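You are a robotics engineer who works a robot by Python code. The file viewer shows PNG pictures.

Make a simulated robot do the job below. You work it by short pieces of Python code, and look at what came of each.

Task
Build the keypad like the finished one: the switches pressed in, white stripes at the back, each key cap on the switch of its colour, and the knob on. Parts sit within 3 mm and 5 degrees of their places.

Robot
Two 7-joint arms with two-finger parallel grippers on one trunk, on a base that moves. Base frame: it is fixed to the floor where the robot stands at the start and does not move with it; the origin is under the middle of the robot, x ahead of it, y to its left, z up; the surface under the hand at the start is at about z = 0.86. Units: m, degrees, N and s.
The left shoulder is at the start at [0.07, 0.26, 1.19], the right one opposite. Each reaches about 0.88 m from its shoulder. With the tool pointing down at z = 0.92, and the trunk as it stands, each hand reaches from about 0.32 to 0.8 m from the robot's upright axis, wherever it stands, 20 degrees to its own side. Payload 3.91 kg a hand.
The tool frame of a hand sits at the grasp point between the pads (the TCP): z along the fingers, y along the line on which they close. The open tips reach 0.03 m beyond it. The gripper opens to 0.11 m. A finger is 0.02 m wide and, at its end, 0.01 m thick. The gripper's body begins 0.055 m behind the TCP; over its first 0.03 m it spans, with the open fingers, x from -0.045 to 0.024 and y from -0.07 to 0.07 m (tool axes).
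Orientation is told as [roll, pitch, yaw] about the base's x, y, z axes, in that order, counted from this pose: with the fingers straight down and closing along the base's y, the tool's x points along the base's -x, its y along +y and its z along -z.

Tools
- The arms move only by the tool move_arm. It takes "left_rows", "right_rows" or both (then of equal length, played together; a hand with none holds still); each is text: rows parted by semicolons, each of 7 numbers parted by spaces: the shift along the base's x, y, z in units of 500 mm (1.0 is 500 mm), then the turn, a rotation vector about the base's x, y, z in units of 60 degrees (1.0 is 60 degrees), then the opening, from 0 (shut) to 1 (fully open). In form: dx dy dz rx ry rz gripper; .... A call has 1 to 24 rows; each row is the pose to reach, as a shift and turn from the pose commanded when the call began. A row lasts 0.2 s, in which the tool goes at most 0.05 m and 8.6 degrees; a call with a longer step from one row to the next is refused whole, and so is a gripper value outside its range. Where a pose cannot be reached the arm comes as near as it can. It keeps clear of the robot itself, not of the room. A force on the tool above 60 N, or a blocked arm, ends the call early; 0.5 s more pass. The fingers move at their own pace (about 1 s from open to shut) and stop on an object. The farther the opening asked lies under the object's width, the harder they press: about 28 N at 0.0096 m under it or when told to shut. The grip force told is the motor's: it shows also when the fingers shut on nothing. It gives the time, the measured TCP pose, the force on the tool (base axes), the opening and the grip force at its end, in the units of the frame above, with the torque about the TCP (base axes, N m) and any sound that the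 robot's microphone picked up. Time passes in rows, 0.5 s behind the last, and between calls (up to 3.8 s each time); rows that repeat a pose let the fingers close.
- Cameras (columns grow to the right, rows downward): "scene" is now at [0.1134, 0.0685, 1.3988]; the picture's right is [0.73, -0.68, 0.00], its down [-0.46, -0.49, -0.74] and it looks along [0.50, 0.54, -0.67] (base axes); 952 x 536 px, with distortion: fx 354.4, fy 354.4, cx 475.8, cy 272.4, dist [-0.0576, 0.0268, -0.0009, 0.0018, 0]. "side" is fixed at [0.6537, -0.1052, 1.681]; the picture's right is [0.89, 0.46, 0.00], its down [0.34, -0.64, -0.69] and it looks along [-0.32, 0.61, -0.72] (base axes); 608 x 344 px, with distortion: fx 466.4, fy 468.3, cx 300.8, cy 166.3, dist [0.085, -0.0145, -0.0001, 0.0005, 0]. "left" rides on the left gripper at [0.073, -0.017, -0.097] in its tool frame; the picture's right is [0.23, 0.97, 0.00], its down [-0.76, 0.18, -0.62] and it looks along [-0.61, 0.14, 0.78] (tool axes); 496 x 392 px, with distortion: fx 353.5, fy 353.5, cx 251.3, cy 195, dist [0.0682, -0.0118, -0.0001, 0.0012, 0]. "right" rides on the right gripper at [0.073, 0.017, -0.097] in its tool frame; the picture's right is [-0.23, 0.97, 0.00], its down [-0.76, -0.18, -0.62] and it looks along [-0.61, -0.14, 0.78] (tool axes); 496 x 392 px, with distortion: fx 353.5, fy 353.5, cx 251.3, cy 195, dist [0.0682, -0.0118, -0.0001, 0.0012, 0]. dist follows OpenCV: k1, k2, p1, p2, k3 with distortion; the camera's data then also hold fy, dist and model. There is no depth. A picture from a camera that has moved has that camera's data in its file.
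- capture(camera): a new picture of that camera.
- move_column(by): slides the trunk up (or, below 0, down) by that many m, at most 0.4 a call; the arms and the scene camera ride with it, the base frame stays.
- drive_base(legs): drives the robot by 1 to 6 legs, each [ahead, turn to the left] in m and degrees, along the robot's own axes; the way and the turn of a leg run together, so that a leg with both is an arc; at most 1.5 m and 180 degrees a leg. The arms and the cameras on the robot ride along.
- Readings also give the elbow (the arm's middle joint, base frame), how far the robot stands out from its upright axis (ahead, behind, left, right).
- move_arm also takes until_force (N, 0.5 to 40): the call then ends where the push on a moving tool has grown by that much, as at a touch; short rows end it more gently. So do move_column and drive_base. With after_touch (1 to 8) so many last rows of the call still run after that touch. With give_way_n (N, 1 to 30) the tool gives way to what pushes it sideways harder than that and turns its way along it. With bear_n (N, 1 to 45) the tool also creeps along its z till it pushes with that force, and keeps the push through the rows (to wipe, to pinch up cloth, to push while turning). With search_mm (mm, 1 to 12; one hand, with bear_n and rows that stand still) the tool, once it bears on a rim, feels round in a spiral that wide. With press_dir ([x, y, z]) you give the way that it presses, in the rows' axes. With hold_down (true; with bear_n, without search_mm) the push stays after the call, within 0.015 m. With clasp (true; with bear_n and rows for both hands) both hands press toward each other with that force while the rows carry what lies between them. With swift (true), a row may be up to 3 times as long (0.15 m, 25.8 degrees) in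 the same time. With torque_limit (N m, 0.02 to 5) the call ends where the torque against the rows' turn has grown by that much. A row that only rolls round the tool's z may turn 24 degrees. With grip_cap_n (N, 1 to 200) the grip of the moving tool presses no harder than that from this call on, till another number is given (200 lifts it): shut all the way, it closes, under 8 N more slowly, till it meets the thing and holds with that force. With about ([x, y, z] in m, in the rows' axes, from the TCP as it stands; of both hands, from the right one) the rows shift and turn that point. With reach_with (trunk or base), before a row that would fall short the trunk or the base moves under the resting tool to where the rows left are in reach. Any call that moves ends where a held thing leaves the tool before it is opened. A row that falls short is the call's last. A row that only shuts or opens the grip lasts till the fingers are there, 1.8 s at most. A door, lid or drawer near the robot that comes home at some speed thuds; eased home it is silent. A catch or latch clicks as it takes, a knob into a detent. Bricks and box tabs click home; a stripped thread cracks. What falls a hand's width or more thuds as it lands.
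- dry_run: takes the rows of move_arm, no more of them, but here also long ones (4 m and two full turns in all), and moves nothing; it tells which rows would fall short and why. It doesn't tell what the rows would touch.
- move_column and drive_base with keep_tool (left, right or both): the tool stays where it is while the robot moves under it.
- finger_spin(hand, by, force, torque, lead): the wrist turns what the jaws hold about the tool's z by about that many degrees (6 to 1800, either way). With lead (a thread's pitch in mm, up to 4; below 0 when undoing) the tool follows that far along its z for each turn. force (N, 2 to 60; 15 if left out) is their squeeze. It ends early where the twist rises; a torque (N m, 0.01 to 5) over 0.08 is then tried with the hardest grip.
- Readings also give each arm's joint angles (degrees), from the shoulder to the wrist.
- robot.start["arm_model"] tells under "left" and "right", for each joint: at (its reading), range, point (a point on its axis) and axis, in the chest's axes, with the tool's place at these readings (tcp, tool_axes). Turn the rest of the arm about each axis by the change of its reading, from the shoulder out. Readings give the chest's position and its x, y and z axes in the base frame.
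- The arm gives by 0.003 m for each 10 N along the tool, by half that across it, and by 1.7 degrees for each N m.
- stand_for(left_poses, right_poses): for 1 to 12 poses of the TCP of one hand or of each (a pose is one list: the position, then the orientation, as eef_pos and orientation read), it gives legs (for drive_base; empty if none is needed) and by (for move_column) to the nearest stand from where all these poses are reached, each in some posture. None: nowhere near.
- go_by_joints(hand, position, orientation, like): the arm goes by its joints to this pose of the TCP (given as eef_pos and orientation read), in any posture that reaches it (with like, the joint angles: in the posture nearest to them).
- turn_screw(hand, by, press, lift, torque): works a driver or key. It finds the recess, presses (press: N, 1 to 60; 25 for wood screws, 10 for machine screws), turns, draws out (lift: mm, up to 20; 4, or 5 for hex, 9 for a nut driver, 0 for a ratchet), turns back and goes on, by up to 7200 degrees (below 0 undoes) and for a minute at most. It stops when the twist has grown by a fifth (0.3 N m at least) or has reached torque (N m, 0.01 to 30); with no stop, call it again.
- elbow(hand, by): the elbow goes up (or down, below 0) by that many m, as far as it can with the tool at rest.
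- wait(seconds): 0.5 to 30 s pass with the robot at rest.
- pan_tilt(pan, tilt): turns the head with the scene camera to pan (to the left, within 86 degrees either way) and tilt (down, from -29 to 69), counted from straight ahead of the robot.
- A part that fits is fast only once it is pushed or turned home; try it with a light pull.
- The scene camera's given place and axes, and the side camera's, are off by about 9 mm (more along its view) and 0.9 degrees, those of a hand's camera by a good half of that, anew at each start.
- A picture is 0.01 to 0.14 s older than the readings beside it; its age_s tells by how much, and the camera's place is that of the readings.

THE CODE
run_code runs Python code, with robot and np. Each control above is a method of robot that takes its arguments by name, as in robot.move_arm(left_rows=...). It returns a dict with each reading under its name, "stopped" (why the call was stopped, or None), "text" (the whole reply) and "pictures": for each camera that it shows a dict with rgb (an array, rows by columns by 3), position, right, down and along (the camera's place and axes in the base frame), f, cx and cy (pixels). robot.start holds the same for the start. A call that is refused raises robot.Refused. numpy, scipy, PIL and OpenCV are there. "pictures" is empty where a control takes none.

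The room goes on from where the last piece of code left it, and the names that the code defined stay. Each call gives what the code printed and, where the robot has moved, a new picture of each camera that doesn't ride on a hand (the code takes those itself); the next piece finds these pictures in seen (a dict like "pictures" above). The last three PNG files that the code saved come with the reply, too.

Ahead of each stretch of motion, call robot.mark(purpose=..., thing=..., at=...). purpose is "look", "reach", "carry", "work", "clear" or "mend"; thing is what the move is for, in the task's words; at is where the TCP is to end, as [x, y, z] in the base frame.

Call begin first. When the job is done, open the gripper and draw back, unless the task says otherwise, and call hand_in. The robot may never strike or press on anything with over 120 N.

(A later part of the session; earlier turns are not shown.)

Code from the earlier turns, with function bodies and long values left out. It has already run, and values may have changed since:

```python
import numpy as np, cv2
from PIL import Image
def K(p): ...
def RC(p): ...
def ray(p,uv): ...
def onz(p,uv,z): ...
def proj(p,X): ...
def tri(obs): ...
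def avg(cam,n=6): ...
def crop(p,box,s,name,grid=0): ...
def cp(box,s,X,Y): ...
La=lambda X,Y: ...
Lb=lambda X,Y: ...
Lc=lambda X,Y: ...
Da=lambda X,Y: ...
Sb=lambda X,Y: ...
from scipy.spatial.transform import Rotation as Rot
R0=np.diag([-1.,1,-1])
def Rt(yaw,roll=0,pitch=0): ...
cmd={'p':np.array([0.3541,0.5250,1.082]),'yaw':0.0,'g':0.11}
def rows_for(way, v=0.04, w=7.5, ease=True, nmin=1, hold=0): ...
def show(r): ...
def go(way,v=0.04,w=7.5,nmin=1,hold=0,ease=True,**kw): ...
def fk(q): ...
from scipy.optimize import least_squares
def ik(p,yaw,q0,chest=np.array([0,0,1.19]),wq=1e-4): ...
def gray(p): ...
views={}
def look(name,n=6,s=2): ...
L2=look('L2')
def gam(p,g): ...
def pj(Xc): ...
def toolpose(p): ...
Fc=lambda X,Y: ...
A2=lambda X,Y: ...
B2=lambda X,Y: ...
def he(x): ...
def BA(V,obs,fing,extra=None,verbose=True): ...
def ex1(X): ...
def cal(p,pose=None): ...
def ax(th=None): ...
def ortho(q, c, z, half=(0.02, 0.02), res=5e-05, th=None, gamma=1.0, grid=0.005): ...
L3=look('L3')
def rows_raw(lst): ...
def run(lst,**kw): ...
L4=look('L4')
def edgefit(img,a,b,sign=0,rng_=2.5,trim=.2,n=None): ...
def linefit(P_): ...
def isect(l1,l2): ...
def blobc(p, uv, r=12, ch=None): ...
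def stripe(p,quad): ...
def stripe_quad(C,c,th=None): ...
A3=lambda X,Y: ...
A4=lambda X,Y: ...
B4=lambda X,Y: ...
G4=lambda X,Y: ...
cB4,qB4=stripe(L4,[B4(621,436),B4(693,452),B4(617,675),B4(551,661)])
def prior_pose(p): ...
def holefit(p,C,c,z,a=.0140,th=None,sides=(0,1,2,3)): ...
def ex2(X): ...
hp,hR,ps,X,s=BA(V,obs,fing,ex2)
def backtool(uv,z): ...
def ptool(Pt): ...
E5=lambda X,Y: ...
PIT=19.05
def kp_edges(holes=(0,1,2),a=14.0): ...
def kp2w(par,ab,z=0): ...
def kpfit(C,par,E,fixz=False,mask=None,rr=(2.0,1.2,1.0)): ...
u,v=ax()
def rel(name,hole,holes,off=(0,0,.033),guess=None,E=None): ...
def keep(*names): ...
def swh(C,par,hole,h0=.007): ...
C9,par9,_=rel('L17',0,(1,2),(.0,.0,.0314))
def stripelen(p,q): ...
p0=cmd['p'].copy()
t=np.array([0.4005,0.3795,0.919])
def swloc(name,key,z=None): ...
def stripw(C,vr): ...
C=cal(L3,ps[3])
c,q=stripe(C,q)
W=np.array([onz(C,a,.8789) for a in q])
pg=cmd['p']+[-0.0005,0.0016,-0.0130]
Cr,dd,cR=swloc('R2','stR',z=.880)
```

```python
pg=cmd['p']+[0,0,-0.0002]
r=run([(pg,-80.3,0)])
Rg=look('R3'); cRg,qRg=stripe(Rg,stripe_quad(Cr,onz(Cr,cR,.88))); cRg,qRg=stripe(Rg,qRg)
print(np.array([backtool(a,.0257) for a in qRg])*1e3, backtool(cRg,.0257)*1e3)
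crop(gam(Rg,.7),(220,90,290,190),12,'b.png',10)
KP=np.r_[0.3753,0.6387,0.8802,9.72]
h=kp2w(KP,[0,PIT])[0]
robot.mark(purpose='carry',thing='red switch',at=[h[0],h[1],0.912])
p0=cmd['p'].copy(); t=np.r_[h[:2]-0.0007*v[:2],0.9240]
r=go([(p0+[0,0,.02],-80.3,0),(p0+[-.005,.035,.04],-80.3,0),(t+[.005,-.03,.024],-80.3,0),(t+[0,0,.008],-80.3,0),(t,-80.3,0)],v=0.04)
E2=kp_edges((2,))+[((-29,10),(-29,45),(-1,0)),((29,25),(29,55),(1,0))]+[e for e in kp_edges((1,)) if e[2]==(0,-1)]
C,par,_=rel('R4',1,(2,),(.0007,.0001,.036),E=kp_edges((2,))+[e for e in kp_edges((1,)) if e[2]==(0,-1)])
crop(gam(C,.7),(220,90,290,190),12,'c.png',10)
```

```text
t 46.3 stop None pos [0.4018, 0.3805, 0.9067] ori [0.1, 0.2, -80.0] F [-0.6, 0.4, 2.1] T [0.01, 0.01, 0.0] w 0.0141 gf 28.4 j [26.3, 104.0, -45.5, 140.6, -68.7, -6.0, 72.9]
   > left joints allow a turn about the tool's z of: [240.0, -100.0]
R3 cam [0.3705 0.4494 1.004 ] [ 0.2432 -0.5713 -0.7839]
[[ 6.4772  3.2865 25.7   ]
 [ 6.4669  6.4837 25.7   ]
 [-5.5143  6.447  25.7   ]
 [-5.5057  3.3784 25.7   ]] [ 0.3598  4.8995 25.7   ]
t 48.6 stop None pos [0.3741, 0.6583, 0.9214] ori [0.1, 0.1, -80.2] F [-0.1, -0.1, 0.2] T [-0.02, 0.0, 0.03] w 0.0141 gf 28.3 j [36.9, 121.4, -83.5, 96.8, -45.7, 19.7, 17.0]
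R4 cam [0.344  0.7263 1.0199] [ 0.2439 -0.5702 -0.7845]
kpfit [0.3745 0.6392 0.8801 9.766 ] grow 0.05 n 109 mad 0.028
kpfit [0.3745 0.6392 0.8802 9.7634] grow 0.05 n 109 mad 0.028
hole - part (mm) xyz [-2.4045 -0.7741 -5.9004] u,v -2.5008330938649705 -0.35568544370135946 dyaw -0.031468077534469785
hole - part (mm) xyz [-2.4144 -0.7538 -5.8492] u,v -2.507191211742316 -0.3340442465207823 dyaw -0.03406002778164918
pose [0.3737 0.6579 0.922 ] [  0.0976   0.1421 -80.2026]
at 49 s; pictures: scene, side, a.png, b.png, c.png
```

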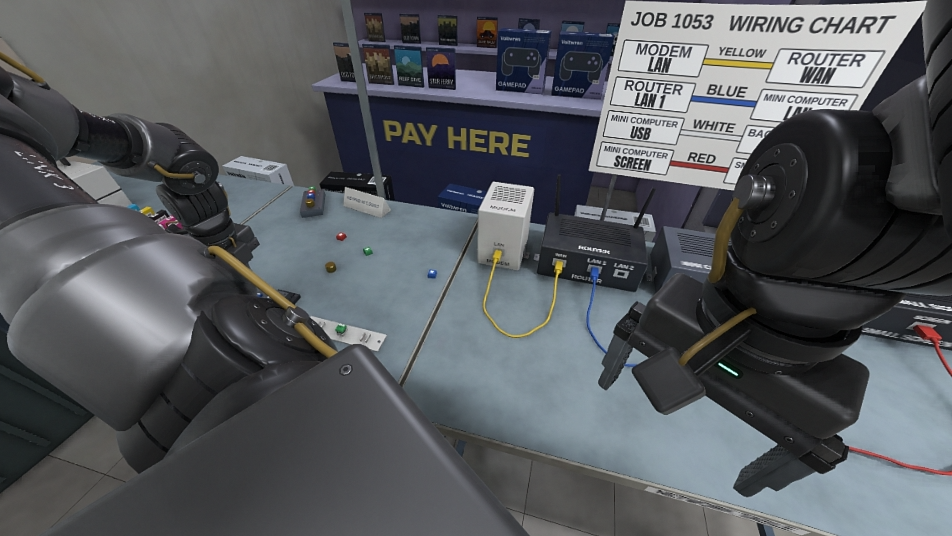

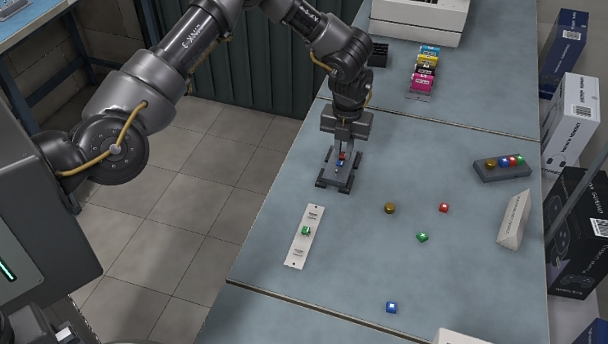

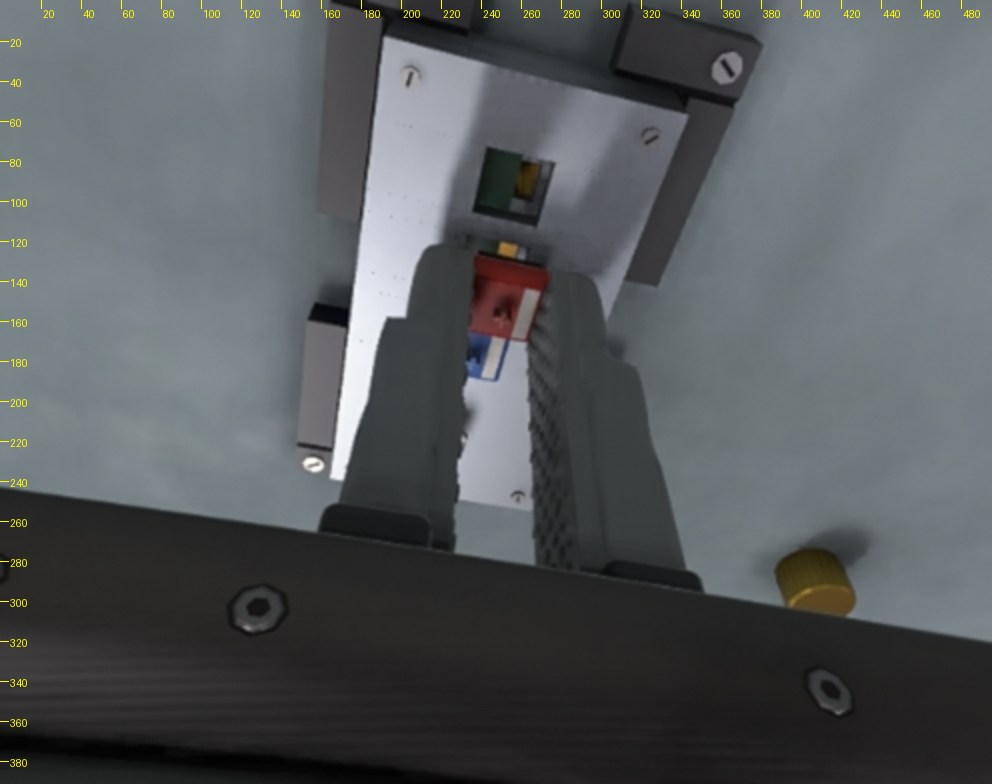

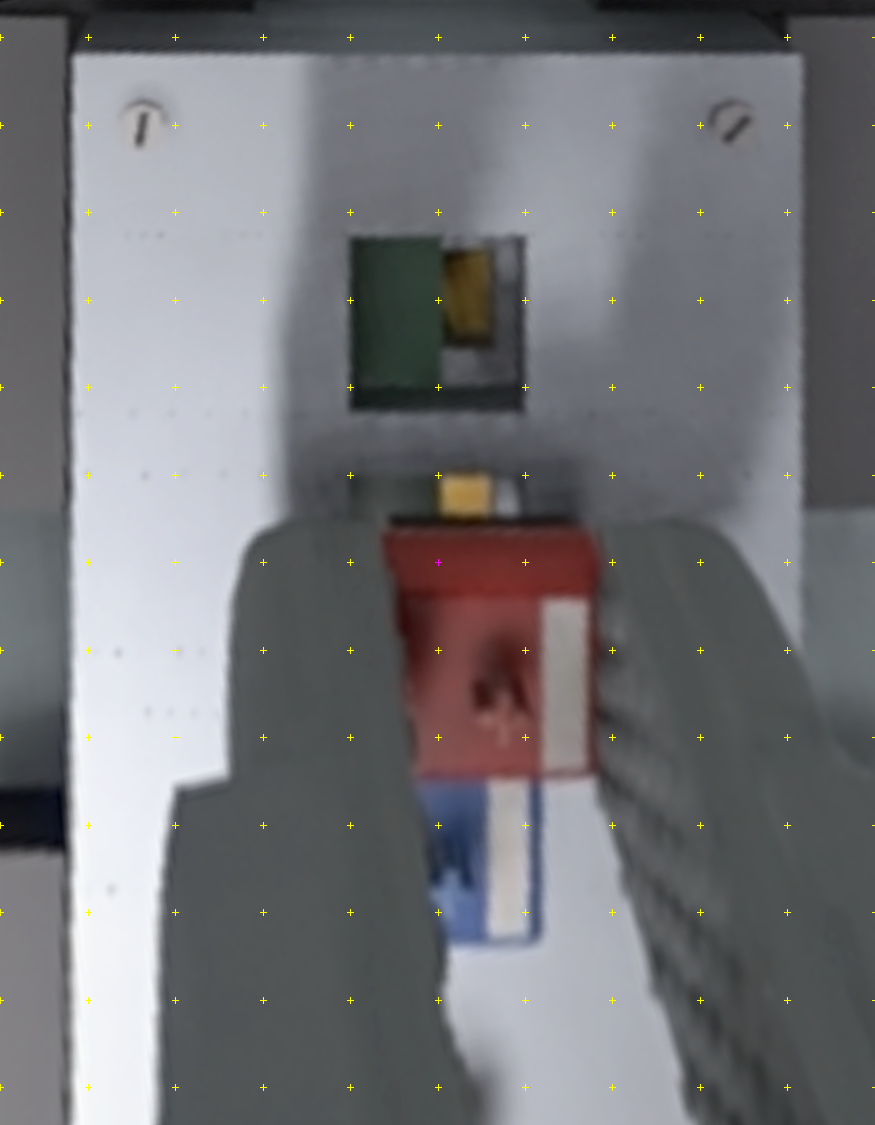

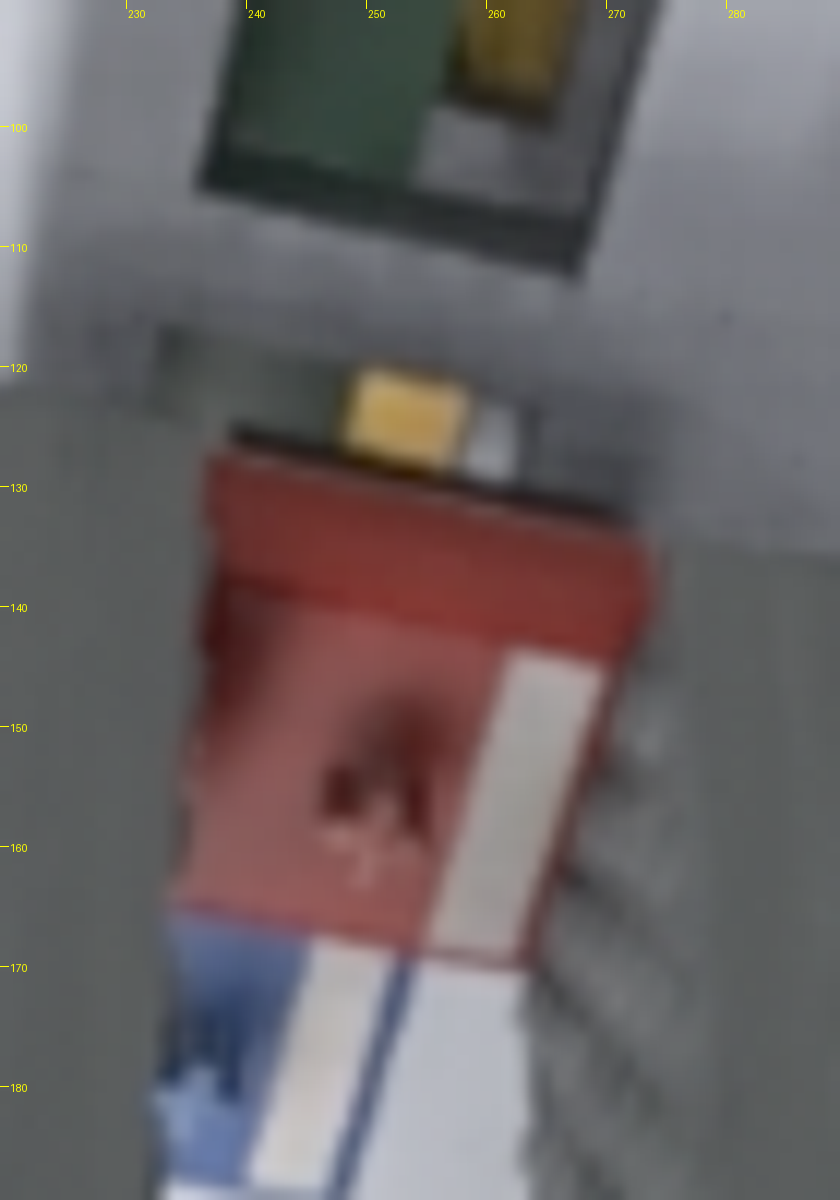

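```python
p0=cmd['p'].copy(); d=np.array([-.0022,-.0005,0])
r=run([(p0+d*.7-[0,0,.0015],-80.3,0),(p0+d-[0,0,.003],-80.3,0),(p0+d-[0,0,.004],-80.3,0)])
EH1=kp_edges((2,))+[e for e in kp_edges((1,)) if e[2]==(0,-1)]
EO=[((-29.2,20),(-29.2,55),(-1,0)),((29.2,30),(29.2,55),(1,0)),((-25,59.8),(25,59.8),(0,1))]
C,par,_=rel('R5',1,(2,),(.00045,.0,.036),E=kp_edges((2,)))
crop(gam(C,.7),(220,90,290,190),12,'c.png',10)
keep('c.png')
# outline of the plate in the keypad's own frame
def edgepos(C,par,A,B,N):
    m=C['rgb'].astype(float).mean(2);A=np.array(A,float);B=np.array(B,float);N=np.array(N,float)
    a,b=proj(C,kp2w(par,[A,B])); ins=proj(C,kp2w(par,[A+N]))[0]; d=b-a; nr=np.array([-d[1],d[0]]); sg=-1 if nr@(ins-a)>0 else 1
    u_,v_=ax(par[3]); W=np.array([onz(C,q,par[2]) for q in edgefit(m,a,b,sg,2.5,0) if 2<q[1]])-par[:3]
    return np.median(np.c_[W@u_,W@v_]@N)*1e3
for nm in ['L5','L6','L10','L11','R4','R5']:
    Cq=cal(views[nm],prior_pose(views[nm])); pq=kpfit(Cq,KP,kp_edges((1,2) if nm[0]=='L' else (2,)),rr=(3.5,2,1.2,1))
    print(nm,[round(edgepos(Cq,pq,*e),2) for e in (EO if nm[0]=='R' else [((-29.2,20),(-29.2,38),(-1,0)),((29.2,20),(29.2,40),(1,0))])])
```

```text
t 49.6 stop None pos [0.3727, 0.6566, 0.9193] ori [0.1, 0.2, -80.2] F [-0.7, 0.4, 0.9] T [0.02, -0.01, -0.01] w 0.0141 gf 28.3 j [37.3, 121.6, -84.5, 97.5, -45.1, 19.2, 17.1]
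   > left joints allow a turn about the tool's z of: [210.0, -160.0]
R5 cam [0.3417 0.7244 1.0161] [ 0.2444 -0.5713 -0.7835]
kpfit [0.3757 0.64   0.8843 9.6495] grow -0.15 n 101 mad 0.021
kpfit [0.3764 0.6398 0.8802 9.7422] grow 0.06 n 98 mad 0.028
hole - part (mm) xyz [0.6397 2.2012 1.1311] u,v 1.003262862293124 2.0610699940579273 dyaw -0.15968247290983584
hole - part (mm) xyz [ 1.2875  1.9347 -2.9621] u,v 1.5965220939167402 1.6887467646106524 dyaw -0.06701569372540916
pose [0.3719 0.6561 0.9192] [  0.1033   0.1433 -80.1908]
kpfit [0.3762 0.6381 0.8805 9.7231] grow 0.06 n 190 mad 0.034
L5 [np.float64(29.29), np.float64(29.12)]
kpfit [0.3763 0.6385 0.8808 9.7605] grow 0.04 n 214 mad 0.025
L6 [np.float64(29.17), np.float64(29.07)]
kpfit [0.375  0.6385 0.8809 9.6558] grow 0.04 n 219 mad 0.024
L10 [np.float64(29.18), np.float64(29.08)]
kpfit [0.3758 0.6387 0.8802 9.6581] grow 0.04 n 222 mad 0.025
L11 [np.float64(29.16), np.float64(29.08)]
kpfit [0.3738 0.6408 0.8844 9.7806] grow -0.16 n 101 mad 0.022
R4 [np.float64(28.4), np.float64(28.34), np.float64(59.15)]
kpfit [0.3757 0.64   0.8843 9.6495] grow -0.15 n 101 mad 0.021
R5 [np.float64(28.45), np.float64(28.35), np.float64(59.17)]
at 50 s; pictures: scene, side, c.png
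```

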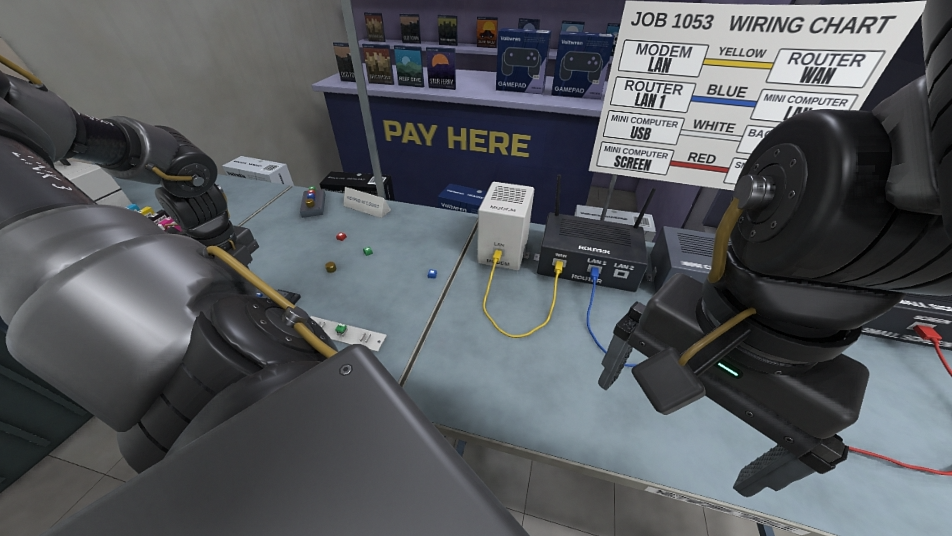

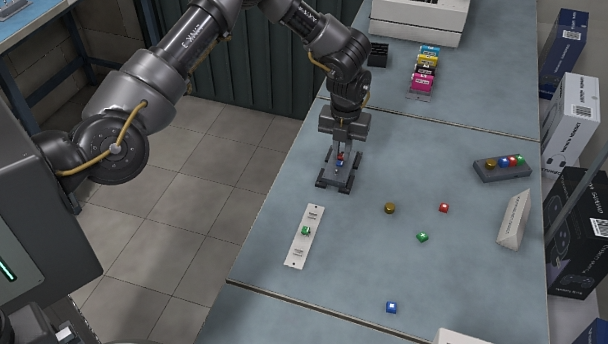

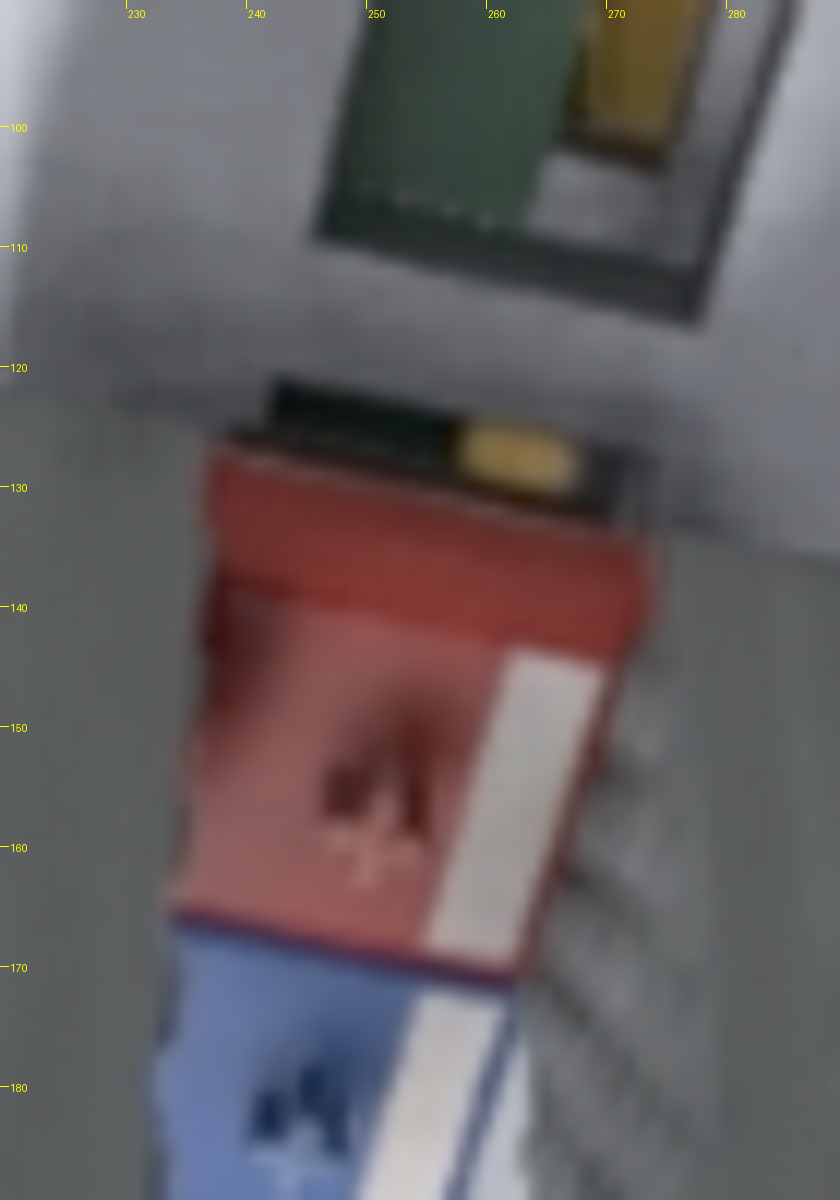

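```python
SID=lambda a,b:[((-29.15,a),(-29.15,55),(-1,0)),((29.05,b),(29.05,55),(1,0))]
def kpfit(C,par,E,fixz=False,mask=None,rr=(2.0,1.2,1.0),quiet=False):
    m=C['rgb'].astype(float).mean(2); par=np.array(par,float)
    for rg in rr:
        data=[]
        for A,B,N in E:
            A=np.array(A,float);B=np.array(B,float);N=np.array(N,float)
            a,b=proj(C,kp2w(par,[A,B])); ins=proj(C,kp2w(par,[A+N]))[0]; d=b-a; nr=np.array([-d[1],d[0]]); sg=-1 if nr@(ins-a)>0 else 1
            for q in edgefit(m,a,b,sg,rg,0.0):
                if 2<q[0]<493 and 2<q[1]<389 and (mask is None or mask(q)): data.append((*ray(C,q)[1],*A,*N))
        D=np.array(data);o=C['position']
        def f(x):
            pz=par[2]+(0 if fixz else x[2]*1e-3); W=o+D[:,:3]*((pz-o[2])/D[:,2:3]); u,v=ax(par[3]+x[3]); w=(W-par[:3])*1e3-np.r_[x[:2],0]
            return np.r_[((np.c_[w@u,w@v]-D[:,3:5])*D[:,5:7]).sum(1)+.04,x[2]*1e-3]
        s=least_squares(f,np.zeros(4),loss='cauchy',f_scale=.1); x=s.x
        par=par+[x[0]*1e-3,x[1]*1e-3,0 if fixz else x[2]*1e-3,x[3]]
    if not quiet: print('kpfit',par,'n',len(D),'mad',np.median(abs(s.fun)).round(3))
    return par
for nm in ['R4','R5']:
    Cq=cal(views[nm],prior_pose(views[nm])); pq=kpfit(Cq,KP,EH1+SID(20,30),rr=(5,3,2,1.2,1))
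    print(nm,[round(edgepos(Cq,pq,*e),2) for e in EO])
    pose=Cq['tool']; d=kp2w(pq,[0,PIT])[0]-(pose[0]+pose[1]@[.00045,0,.036]); print(d*1e3,d@u*1e3,d@v*1e3)
```

```text
kpfit [0.3744 0.6394 0.8807 9.7336] n 257 mad 0.03
R4 [np.float64(29.11), np.float64(29.03), np.float64(59.61)]
[-2.4318 -0.3022 -5.3845] -2.447889318176321 0.11397343339077151
kpfit [0.3764 0.6388 0.8809 9.7071] n 261 mad 0.027
R5 [np.float64(29.11), np.float64(29.02), np.float64(59.6)]
[ 1.3684  0.9323 -2.2607] 1.5064815504157638 0.6871015834909183
at 50 s; pictures: none, as the robot has not moved
```

```python
END=[((-25,59.6),(25,59.6),(0,1))]
SID=lambda a,b:[((-29.1,a),(-29.1,55),(-1,0)),((29.02,b),(29.02,55),(1,0))]
def rel(name,pt,E,off,zoom=(220,90,290,190),rr=(6,3,2,1.2,1),dz=0):
    p=look(name); pose=prior_pose(p); C=cal(p,pose)
    par=kpfit(C,KP,E,rr=rr)
    e=Rot.from_matrix(pose[1]@R0.T).as_euler('xyz',degrees=True)
    d=kp2w(par,pt)[0]+[0,0,dz]-(pose[0]+pose[1]@np.array(off)); print('target - part (mm) xyz',d*1000,'u,v',round(d@u*1000,2),round(d@v*1000,2),'dyaw',round(par[3]-90-e[2],2),'pose',pose[0],e.round(2))
    Image.fromarray(ortho(C,kp2w(par,[0,19.05])[0],par[2],half=(.035,.045),res=8e-5,th=par[3],gamma=.8,grid=.007)).save('b.png')
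    crop(gam(C,.7),zoom,12,'c.png',10)
    return C,par,d
p0=cmd['p'].copy(); d=np.array([.0011,.0007,0])
r=run([(p0+d*.7-[0,0,.0005],-80.3,0),(p0+d-[0,0,.0012],-80.3,0),(p0+d-[0,0,.0016],-80.3,0)])
ER=kp_edges((2,))+SID(20,30)+END
C,par,d=rel('R6',[0,PIT],ER,(.00045,0,.036))
keep('c.png')
```

```text
t 50.6 stop None pos [0.3721, 0.6578, 0.9177] ori [0.1, 0.2, -80.2] F [-0.1, -0.8, -0.5] T [0.04, -0.01, -0.03] w 0.0141 gf 27.6 j [37.3, 121.4, -84.6, 97.3, -45.1, 19.2, 17.1]
   > left joints allow a turn about the tool's z of: [210.0, -160.0]
R6 cam [0.3416 0.7257 1.0159] [ 0.2436 -0.5713 -0.7837]
kpfit [0.3756 0.6396 0.881  9.7387] n 386 mad 0.025
target - part (mm) xyz [ 0.9389  0.5161 -1.2824] u,v 1.01 0.35 dyaw -0.05 pose [0.3715 0.6573 0.9182] [  0.09   0.15 -80.21]
at 51 s; pictures: scene, side, c.png
```

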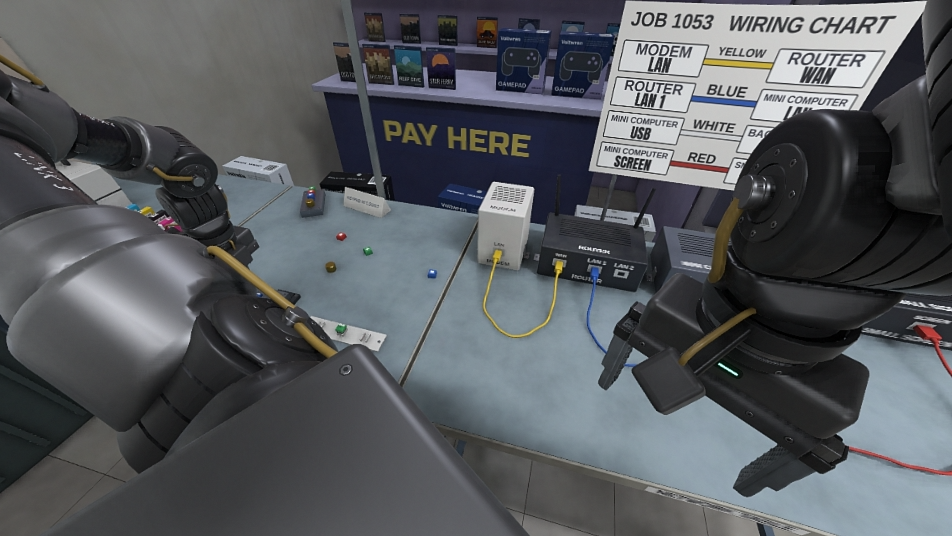

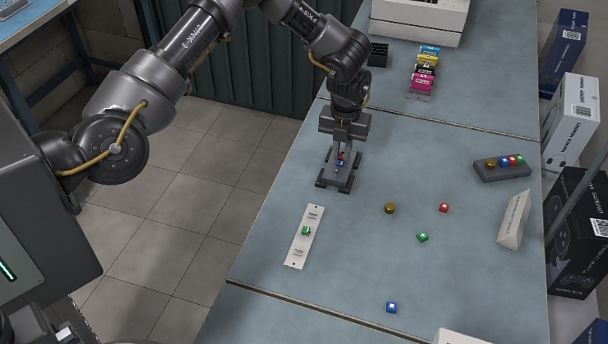

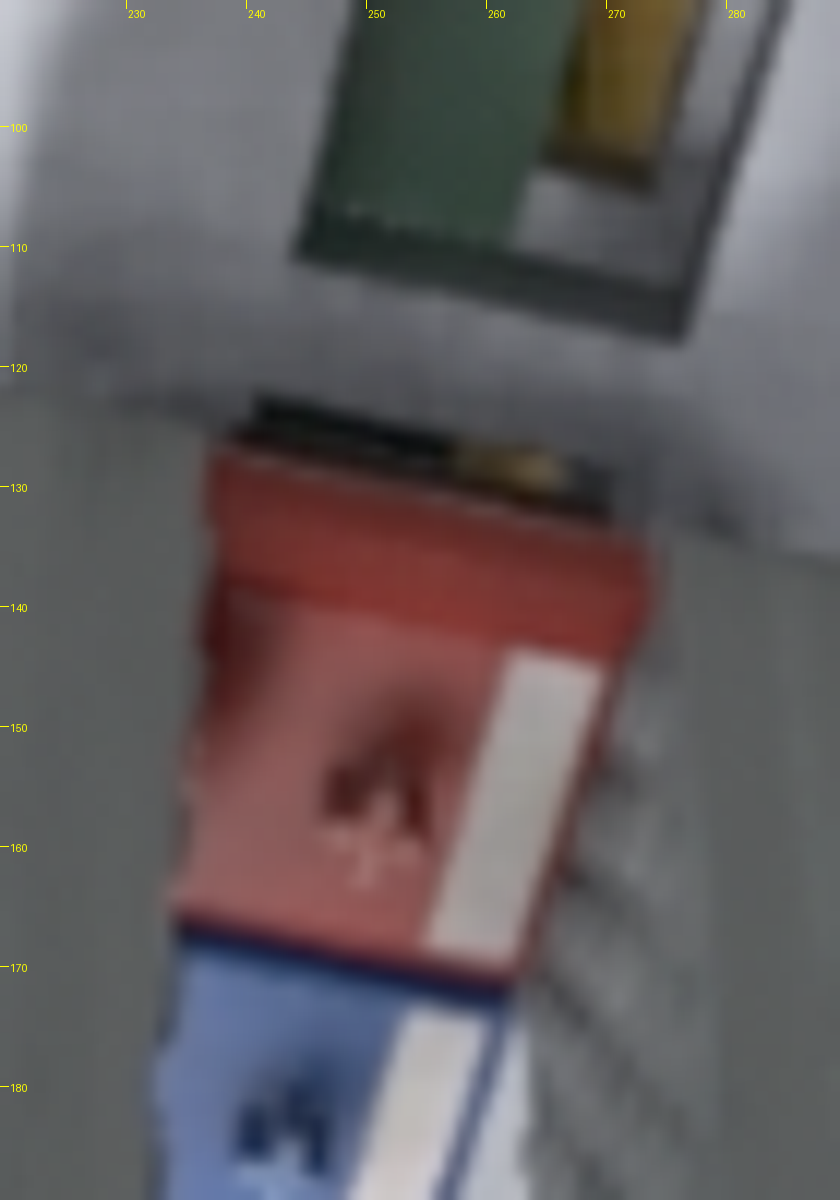

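```python
robot.mark(purpose='work',thing='press the red switch in',at=[0.372,0.658,0.912])
p0=cmd['p'].copy(); d=np.array([.0008,.00045,0])
r=run([(p0+d,-80.3,0),(p0+d-[0,0,.001],-80.3,0),(p0+d-[0,0,.002],-80.3,0),(p0+d-[0,0,.003],-80.3,0),(p0+d-[0,0,.004],-80.3,0)])
C,par,d=rel('R7',[0,PIT],ER,(.00045,0,.036))
keep('c.png')
```

```text
t 51.9 stop None pos [0.372, 0.6571, 0.9147] ori [0.0, 0.1, -80.2] F [0.1, -0.6, -0.1] T [-0.02, -0.02, -0.03] w 0.0141 gf 27.8 j [37.4, 120.8, -85.0, 96.8, -44.8, 19.1, 17.0]
   > left joints allow a turn about the tool's z of: [210.0, -170.0]
R7 cam [0.3432 0.7264 1.0111] [ 0.2442 -0.5699 -0.7845]
kpfit [0.3753 0.6389 0.8809 9.7839] n 393 mad 0.023
target - part (mm) xyz [-0.1227 -0.2902  2.6232] u,v -0.17 -0.27 dyaw -0.06 pose [0.3723 0.6574 0.9143] [  0.03   0.14 -80.16]
at 52 s; pictures: scene, side, c.png
```

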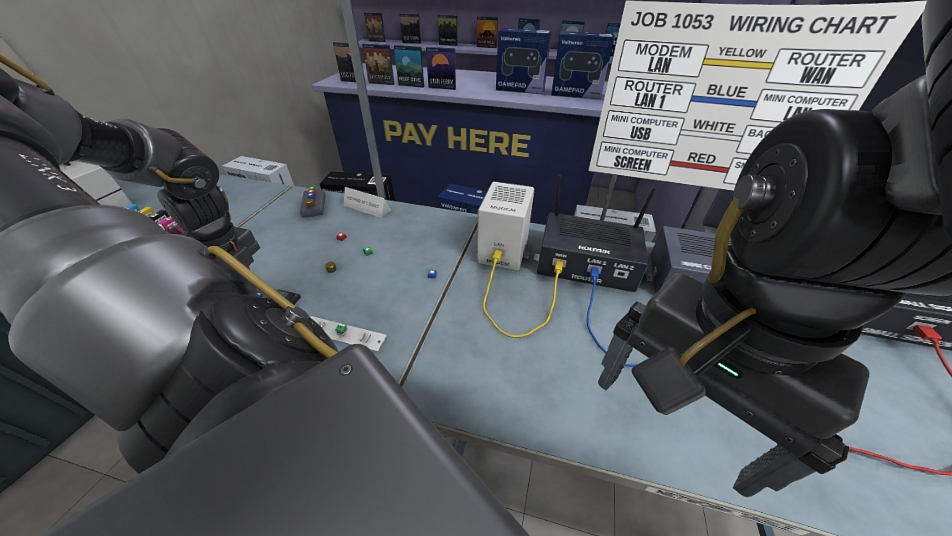

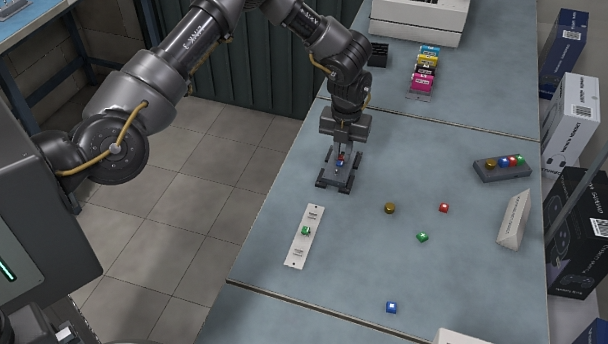

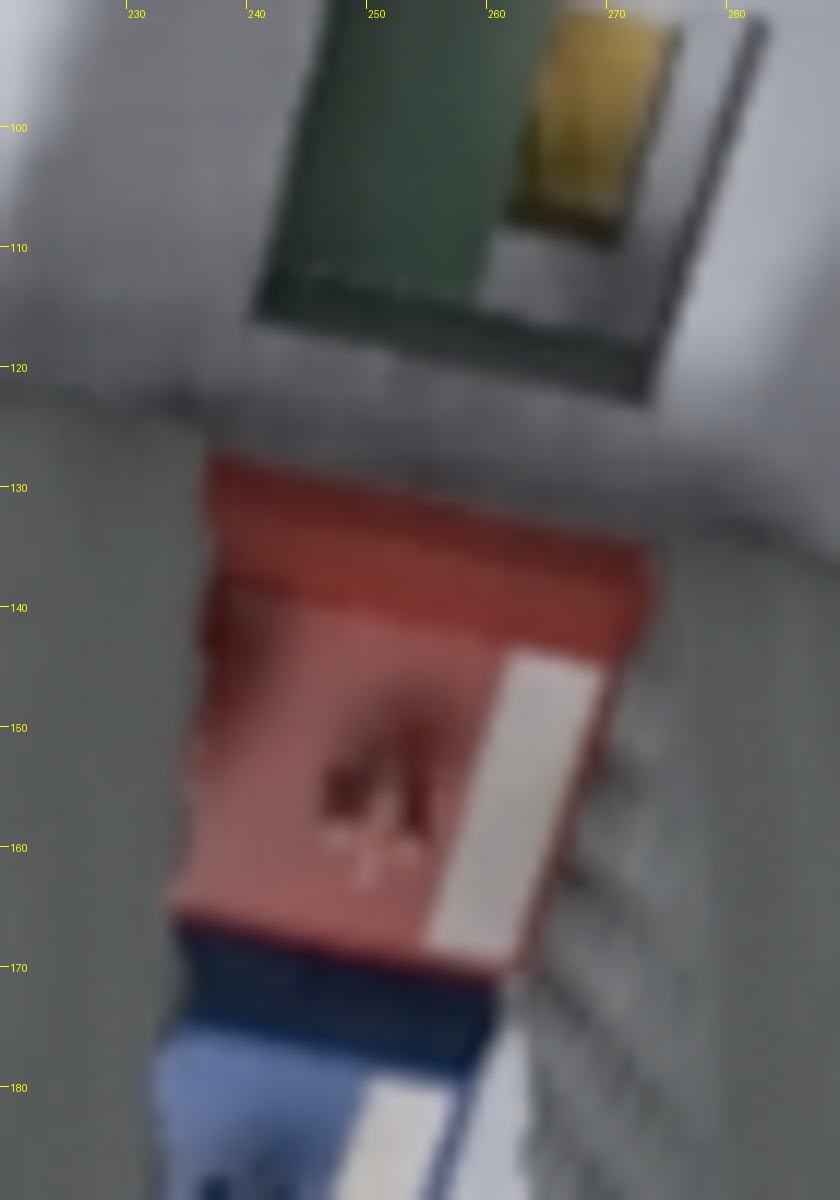

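```python
r=run([(cmd['p'],-80.3,0)]*5,bear_n=25)
C,par,d=rel('R8',[0,PIT],ER,(.00045,0,.036))
swh(C,par,1,.0062)
keep('c.png')
```

```text
t 53.1 stop None pos [0.3713, 0.6563, 0.9129] ori [0.6, 0.7, -80.1] F [-0.3, 0.3, 24.6] T [0.04, 0.01, -0.02] w 0.0141 gf 28.0 j [37.7, 120.4, -85.8, 96.6, -44.0, 18.5, 17.1]
   > left_mean force: [0.13, 0.31, 16.03]
   > left joints allow a turn about the tool's z of: [210.0, -170.0]
   > heard: snap
R8 cam [0.3412 0.7256 1.0092] [ 0.2512 -0.5648 -0.786 ]
kpfit [0.3748 0.639  0.8809 9.7396] n 396 mad 0.027
target - part (mm) xyz [ 0.0003 -0.0173  4.5773] u,v -0.0 -0.02 dyaw -0.17 pose [0.3713 0.6569 0.9124] [  0.6    0.58 -80.09]
stripe over plate mm 6.62 u 4.71
at 53 s; pictures: scene, side, c.png
```

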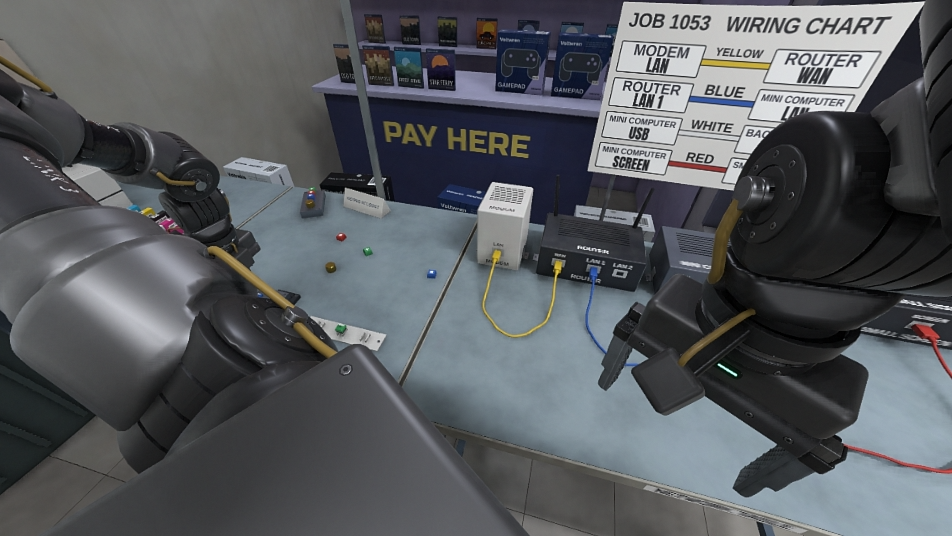

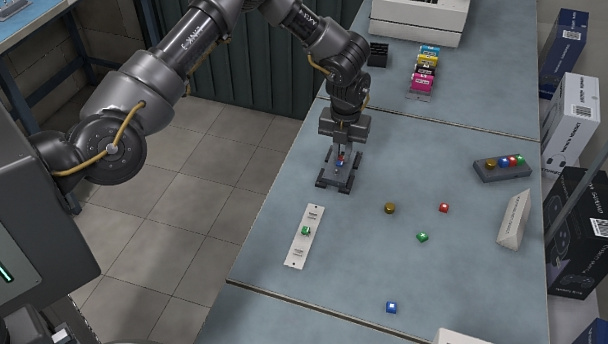

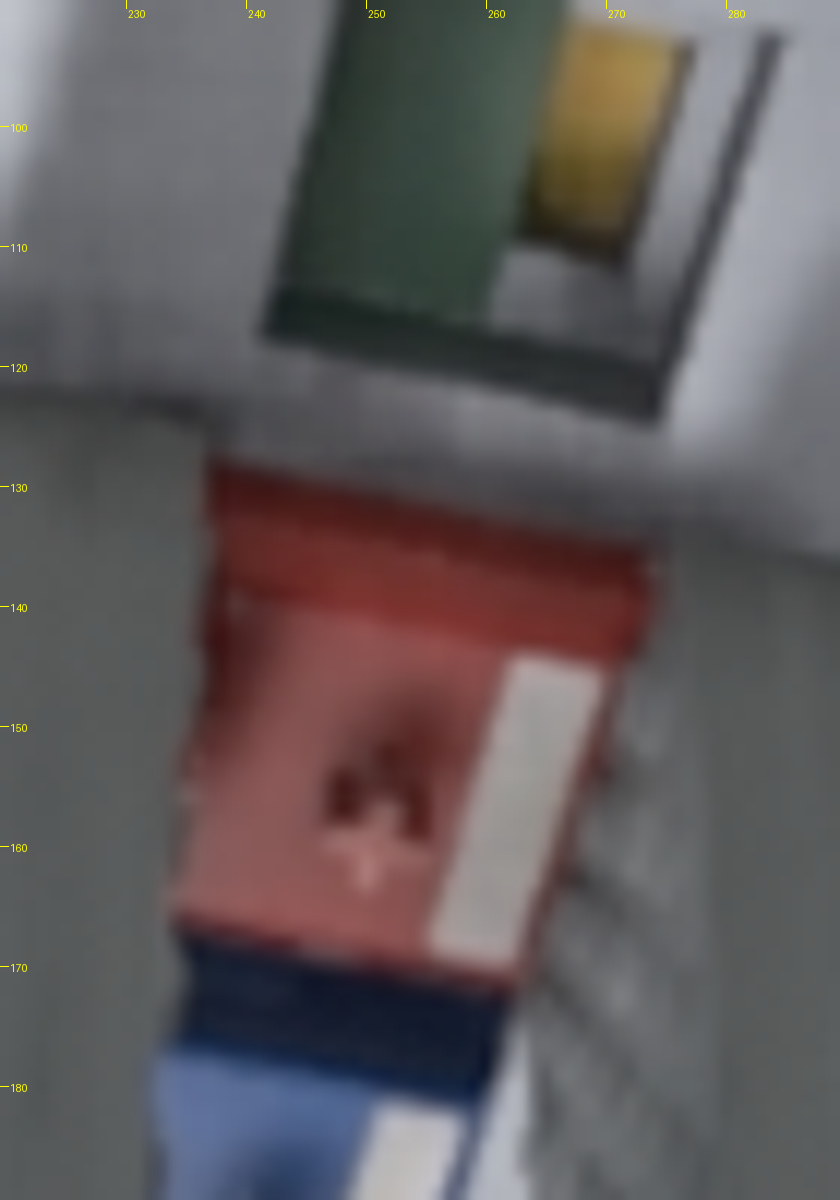

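```python
robot.mark(purpose='clear',thing='red switch',at=[0.372,0.657,0.935])
r=run([(cmd['p'],-80.3,0)]*3,bear_n=1)
cmd['p']=np.array([0.3720,0.6572,0.9120]);cmd['yaw']=-80.25
p0=cmd['p'].copy()
r=run([(p0+[0,0,.0005],-80.25,.024)])
C,par,d=rel('R9',[0,PIT],ER,(.0,0,.032)); swh(C,par,1,.0062)
robot.mark(purpose='reach',thing='green switch',at=[0.3918,0.4300,0.9058])
t=np.array([0.3918,0.4300,0.917])
r=go([(p0+[0,0,.018],-80.2,.027),(p0+[.004,-.035,.036],-80.2,.03),(t+[-.004,.035,.026],-80.2,.03),(t+[0,0,.008],-80.2,.03),(t,-80.2,.03)],v=0.04,hold=1)
X['stG'][2]=.880; X['stG'][:2]+=0.0007*v[:2]
Cg,dd,cG=swloc('G1','stG')
print(stripw(Cg,(-.05,-.078)))
keep('a.png','b.png','c.png')
```

```text
t 53.9 stop None pos [0.3714, 0.6565, 0.9129] ori [0.2, 0.3, -80.2] F [-0.6, -0.7, 2.8] T [0.04, -0.03, 0.01] w 0.0141 gf 28.7 j [37.5, 120.7, -85.3, 96.9, -44.4, 18.8, 17.2]
   > left_mean force: [-0.01, -0.63, 11.15]
   > left joints allow a turn about the tool's z of: [210.0, -170.0]
t 54.7 stop None pos [0.3716, 0.6567, 0.9127] ori [0.1, 0.2, -80.6] F [-0.1, 1.1, 0.5] T [-0.01, 0.01, -0.04] w 0.0234 gf 0.0 j [37.4, 120.7, -85.3, 96.9, -44.3, 18.8, 16.7]
   > left joints allow a turn about the tool's z of: [210.0, -170.0]
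R9 cam [0.3431 0.7261 1.01  ] [ 0.241  -0.5706 -0.7851]
kpfit [0.3749 0.6386 0.8815 9.8174] n 395 mad 0.025
target - part (mm) xyz [-0.2324  0.159   0.8371] u,v -0.2 0.2 dyaw 0.44 pose [0.3718 0.657  0.9127] [  0.16   0.23 -80.62]
stripe over plate mm 6.61 u 4.73
t 57.0 stop None pos [0.3912, 0.4303, 0.9155] ori [0.1, 0.4, -80.1] F [-0.2, -0.8, -0.1] T [0.03, -0.01, -0.01] w 0.0296 gf 0.1 j [29.8, 113.9, -57.7, 136.1, -57.9, -3.0, 59.9]
G1 cam [0.3601 0.4982 1.0131] [ 0.246  -0.5708 -0.7835]
stripe [0.3959 0.4317 0.88  ] len 12.02579124406159 th 9.707567525549752 pose [0.3904 0.4299 0.9158] [  0.1331   0.2485 -80.1018]
centre - tcp [  0.6396   0.9999 -35.7631]
(np.float64(39.286181772824044), np.float64(152.89843201684184))
at 57 s; pictures: scene, side, c.png, a.png, b.png
```

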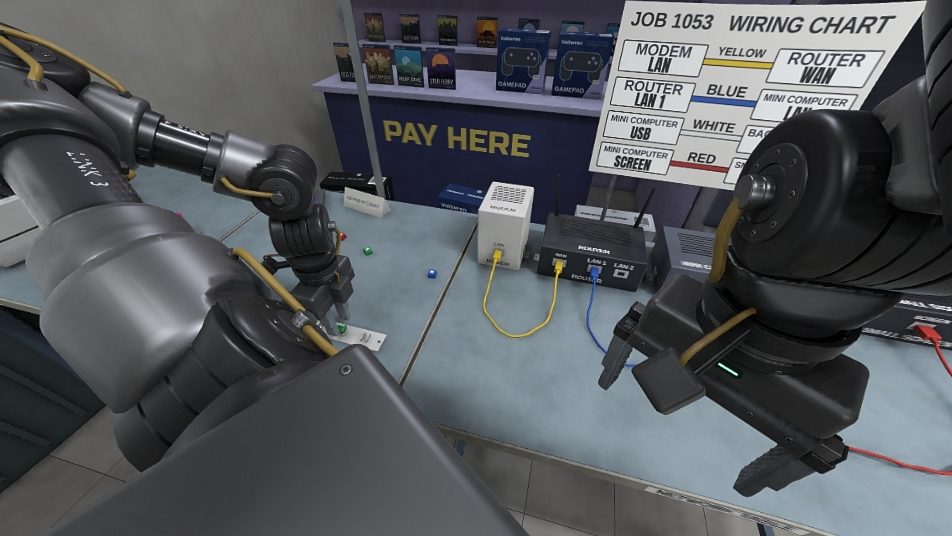

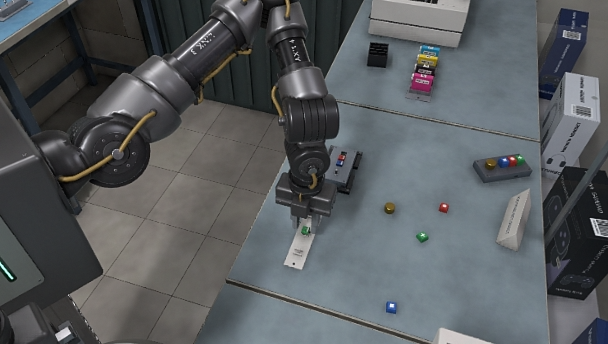

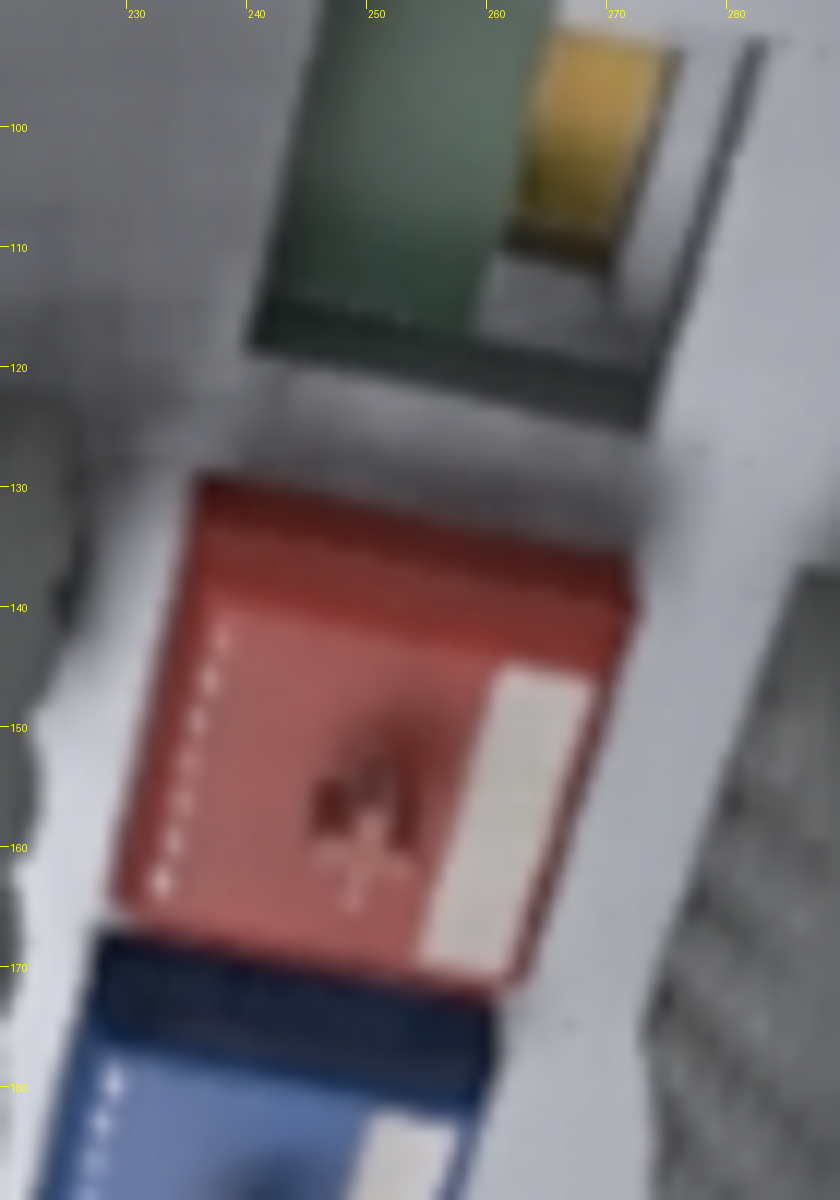

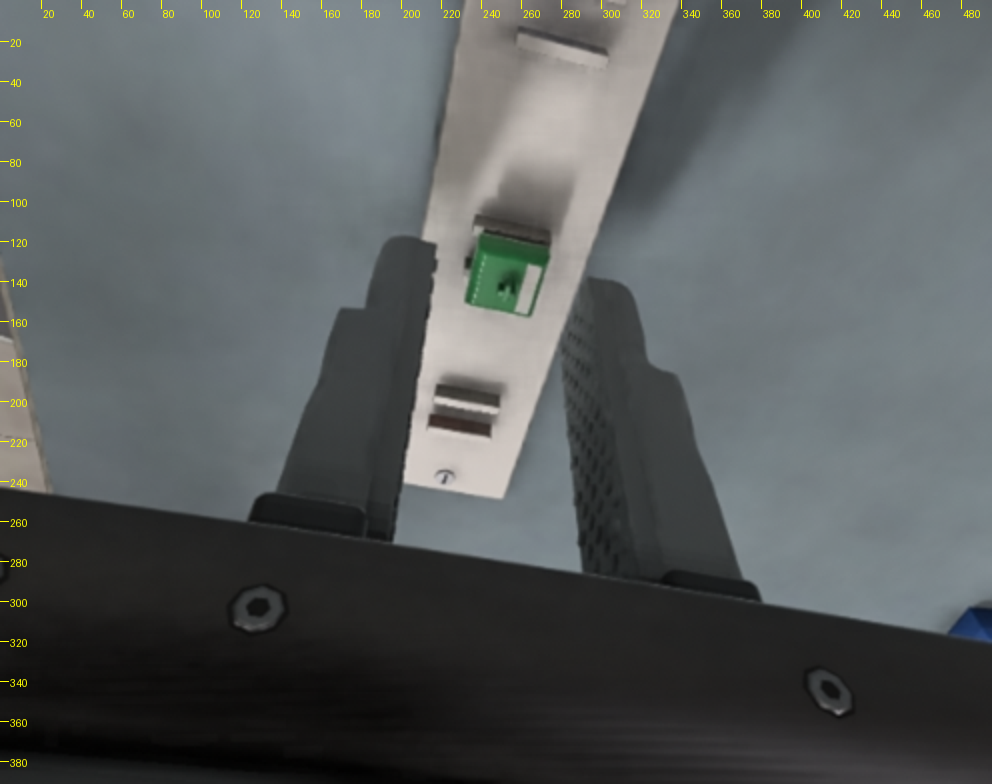

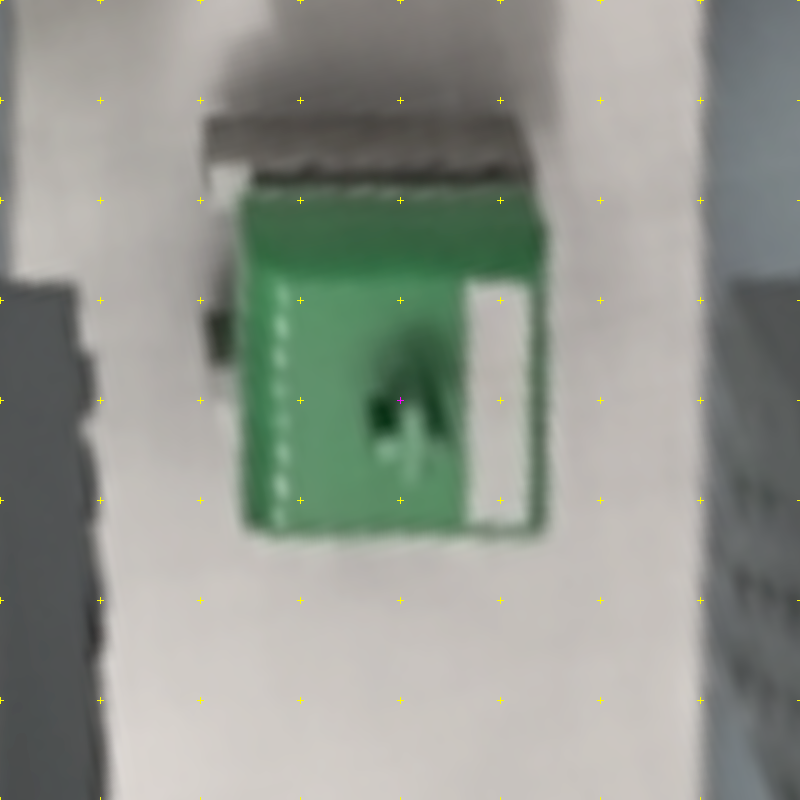

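```python
pg=cmd['p']+[0.0006,0.0008,-0.0097]
r=run([(pg+[0,0,.005],-80.3,.027),(pg+[0,0,.001],-80.3,.024),(pg,-80.3,.021)])
Cg,dd,cG=swloc('G2','stG',z=.880)
print(stripw(Cg,(-.05,-.072)))
keep('a.png','b.png')
```

```text
t 58.1 stop None pos [0.3905, 0.4309, 0.9061] ori [0.2, 0.2, -80.6] F [-0.6, -0.7, -0.3] T [-0.04, 0.02, 0.03] w 0.0213 gf 0.1 j [29.6, 112.9, -59.3, 135.2, -56.8, -4.3, 58.5]
   > left joints allow a turn about the tool's z of: [230.0, -110.0]
G2 cam [0.3629 0.5    1.0036] [ 0.2392 -0.5714 -0.7851]
stripe [0.3961 0.4308 0.88  ] len 12.071148619378732 th 9.943774667866387 pose [0.3911 0.431  0.9062] [  0.1533   0.2199 -80.6342]
centre - tcp [  0.2563  -1.0817 -26.2135]
(np.float64(39.5990993271956), np.float64(143.30522251759038))
at 58 s; pictures: scene, side, a.png, b.png
```

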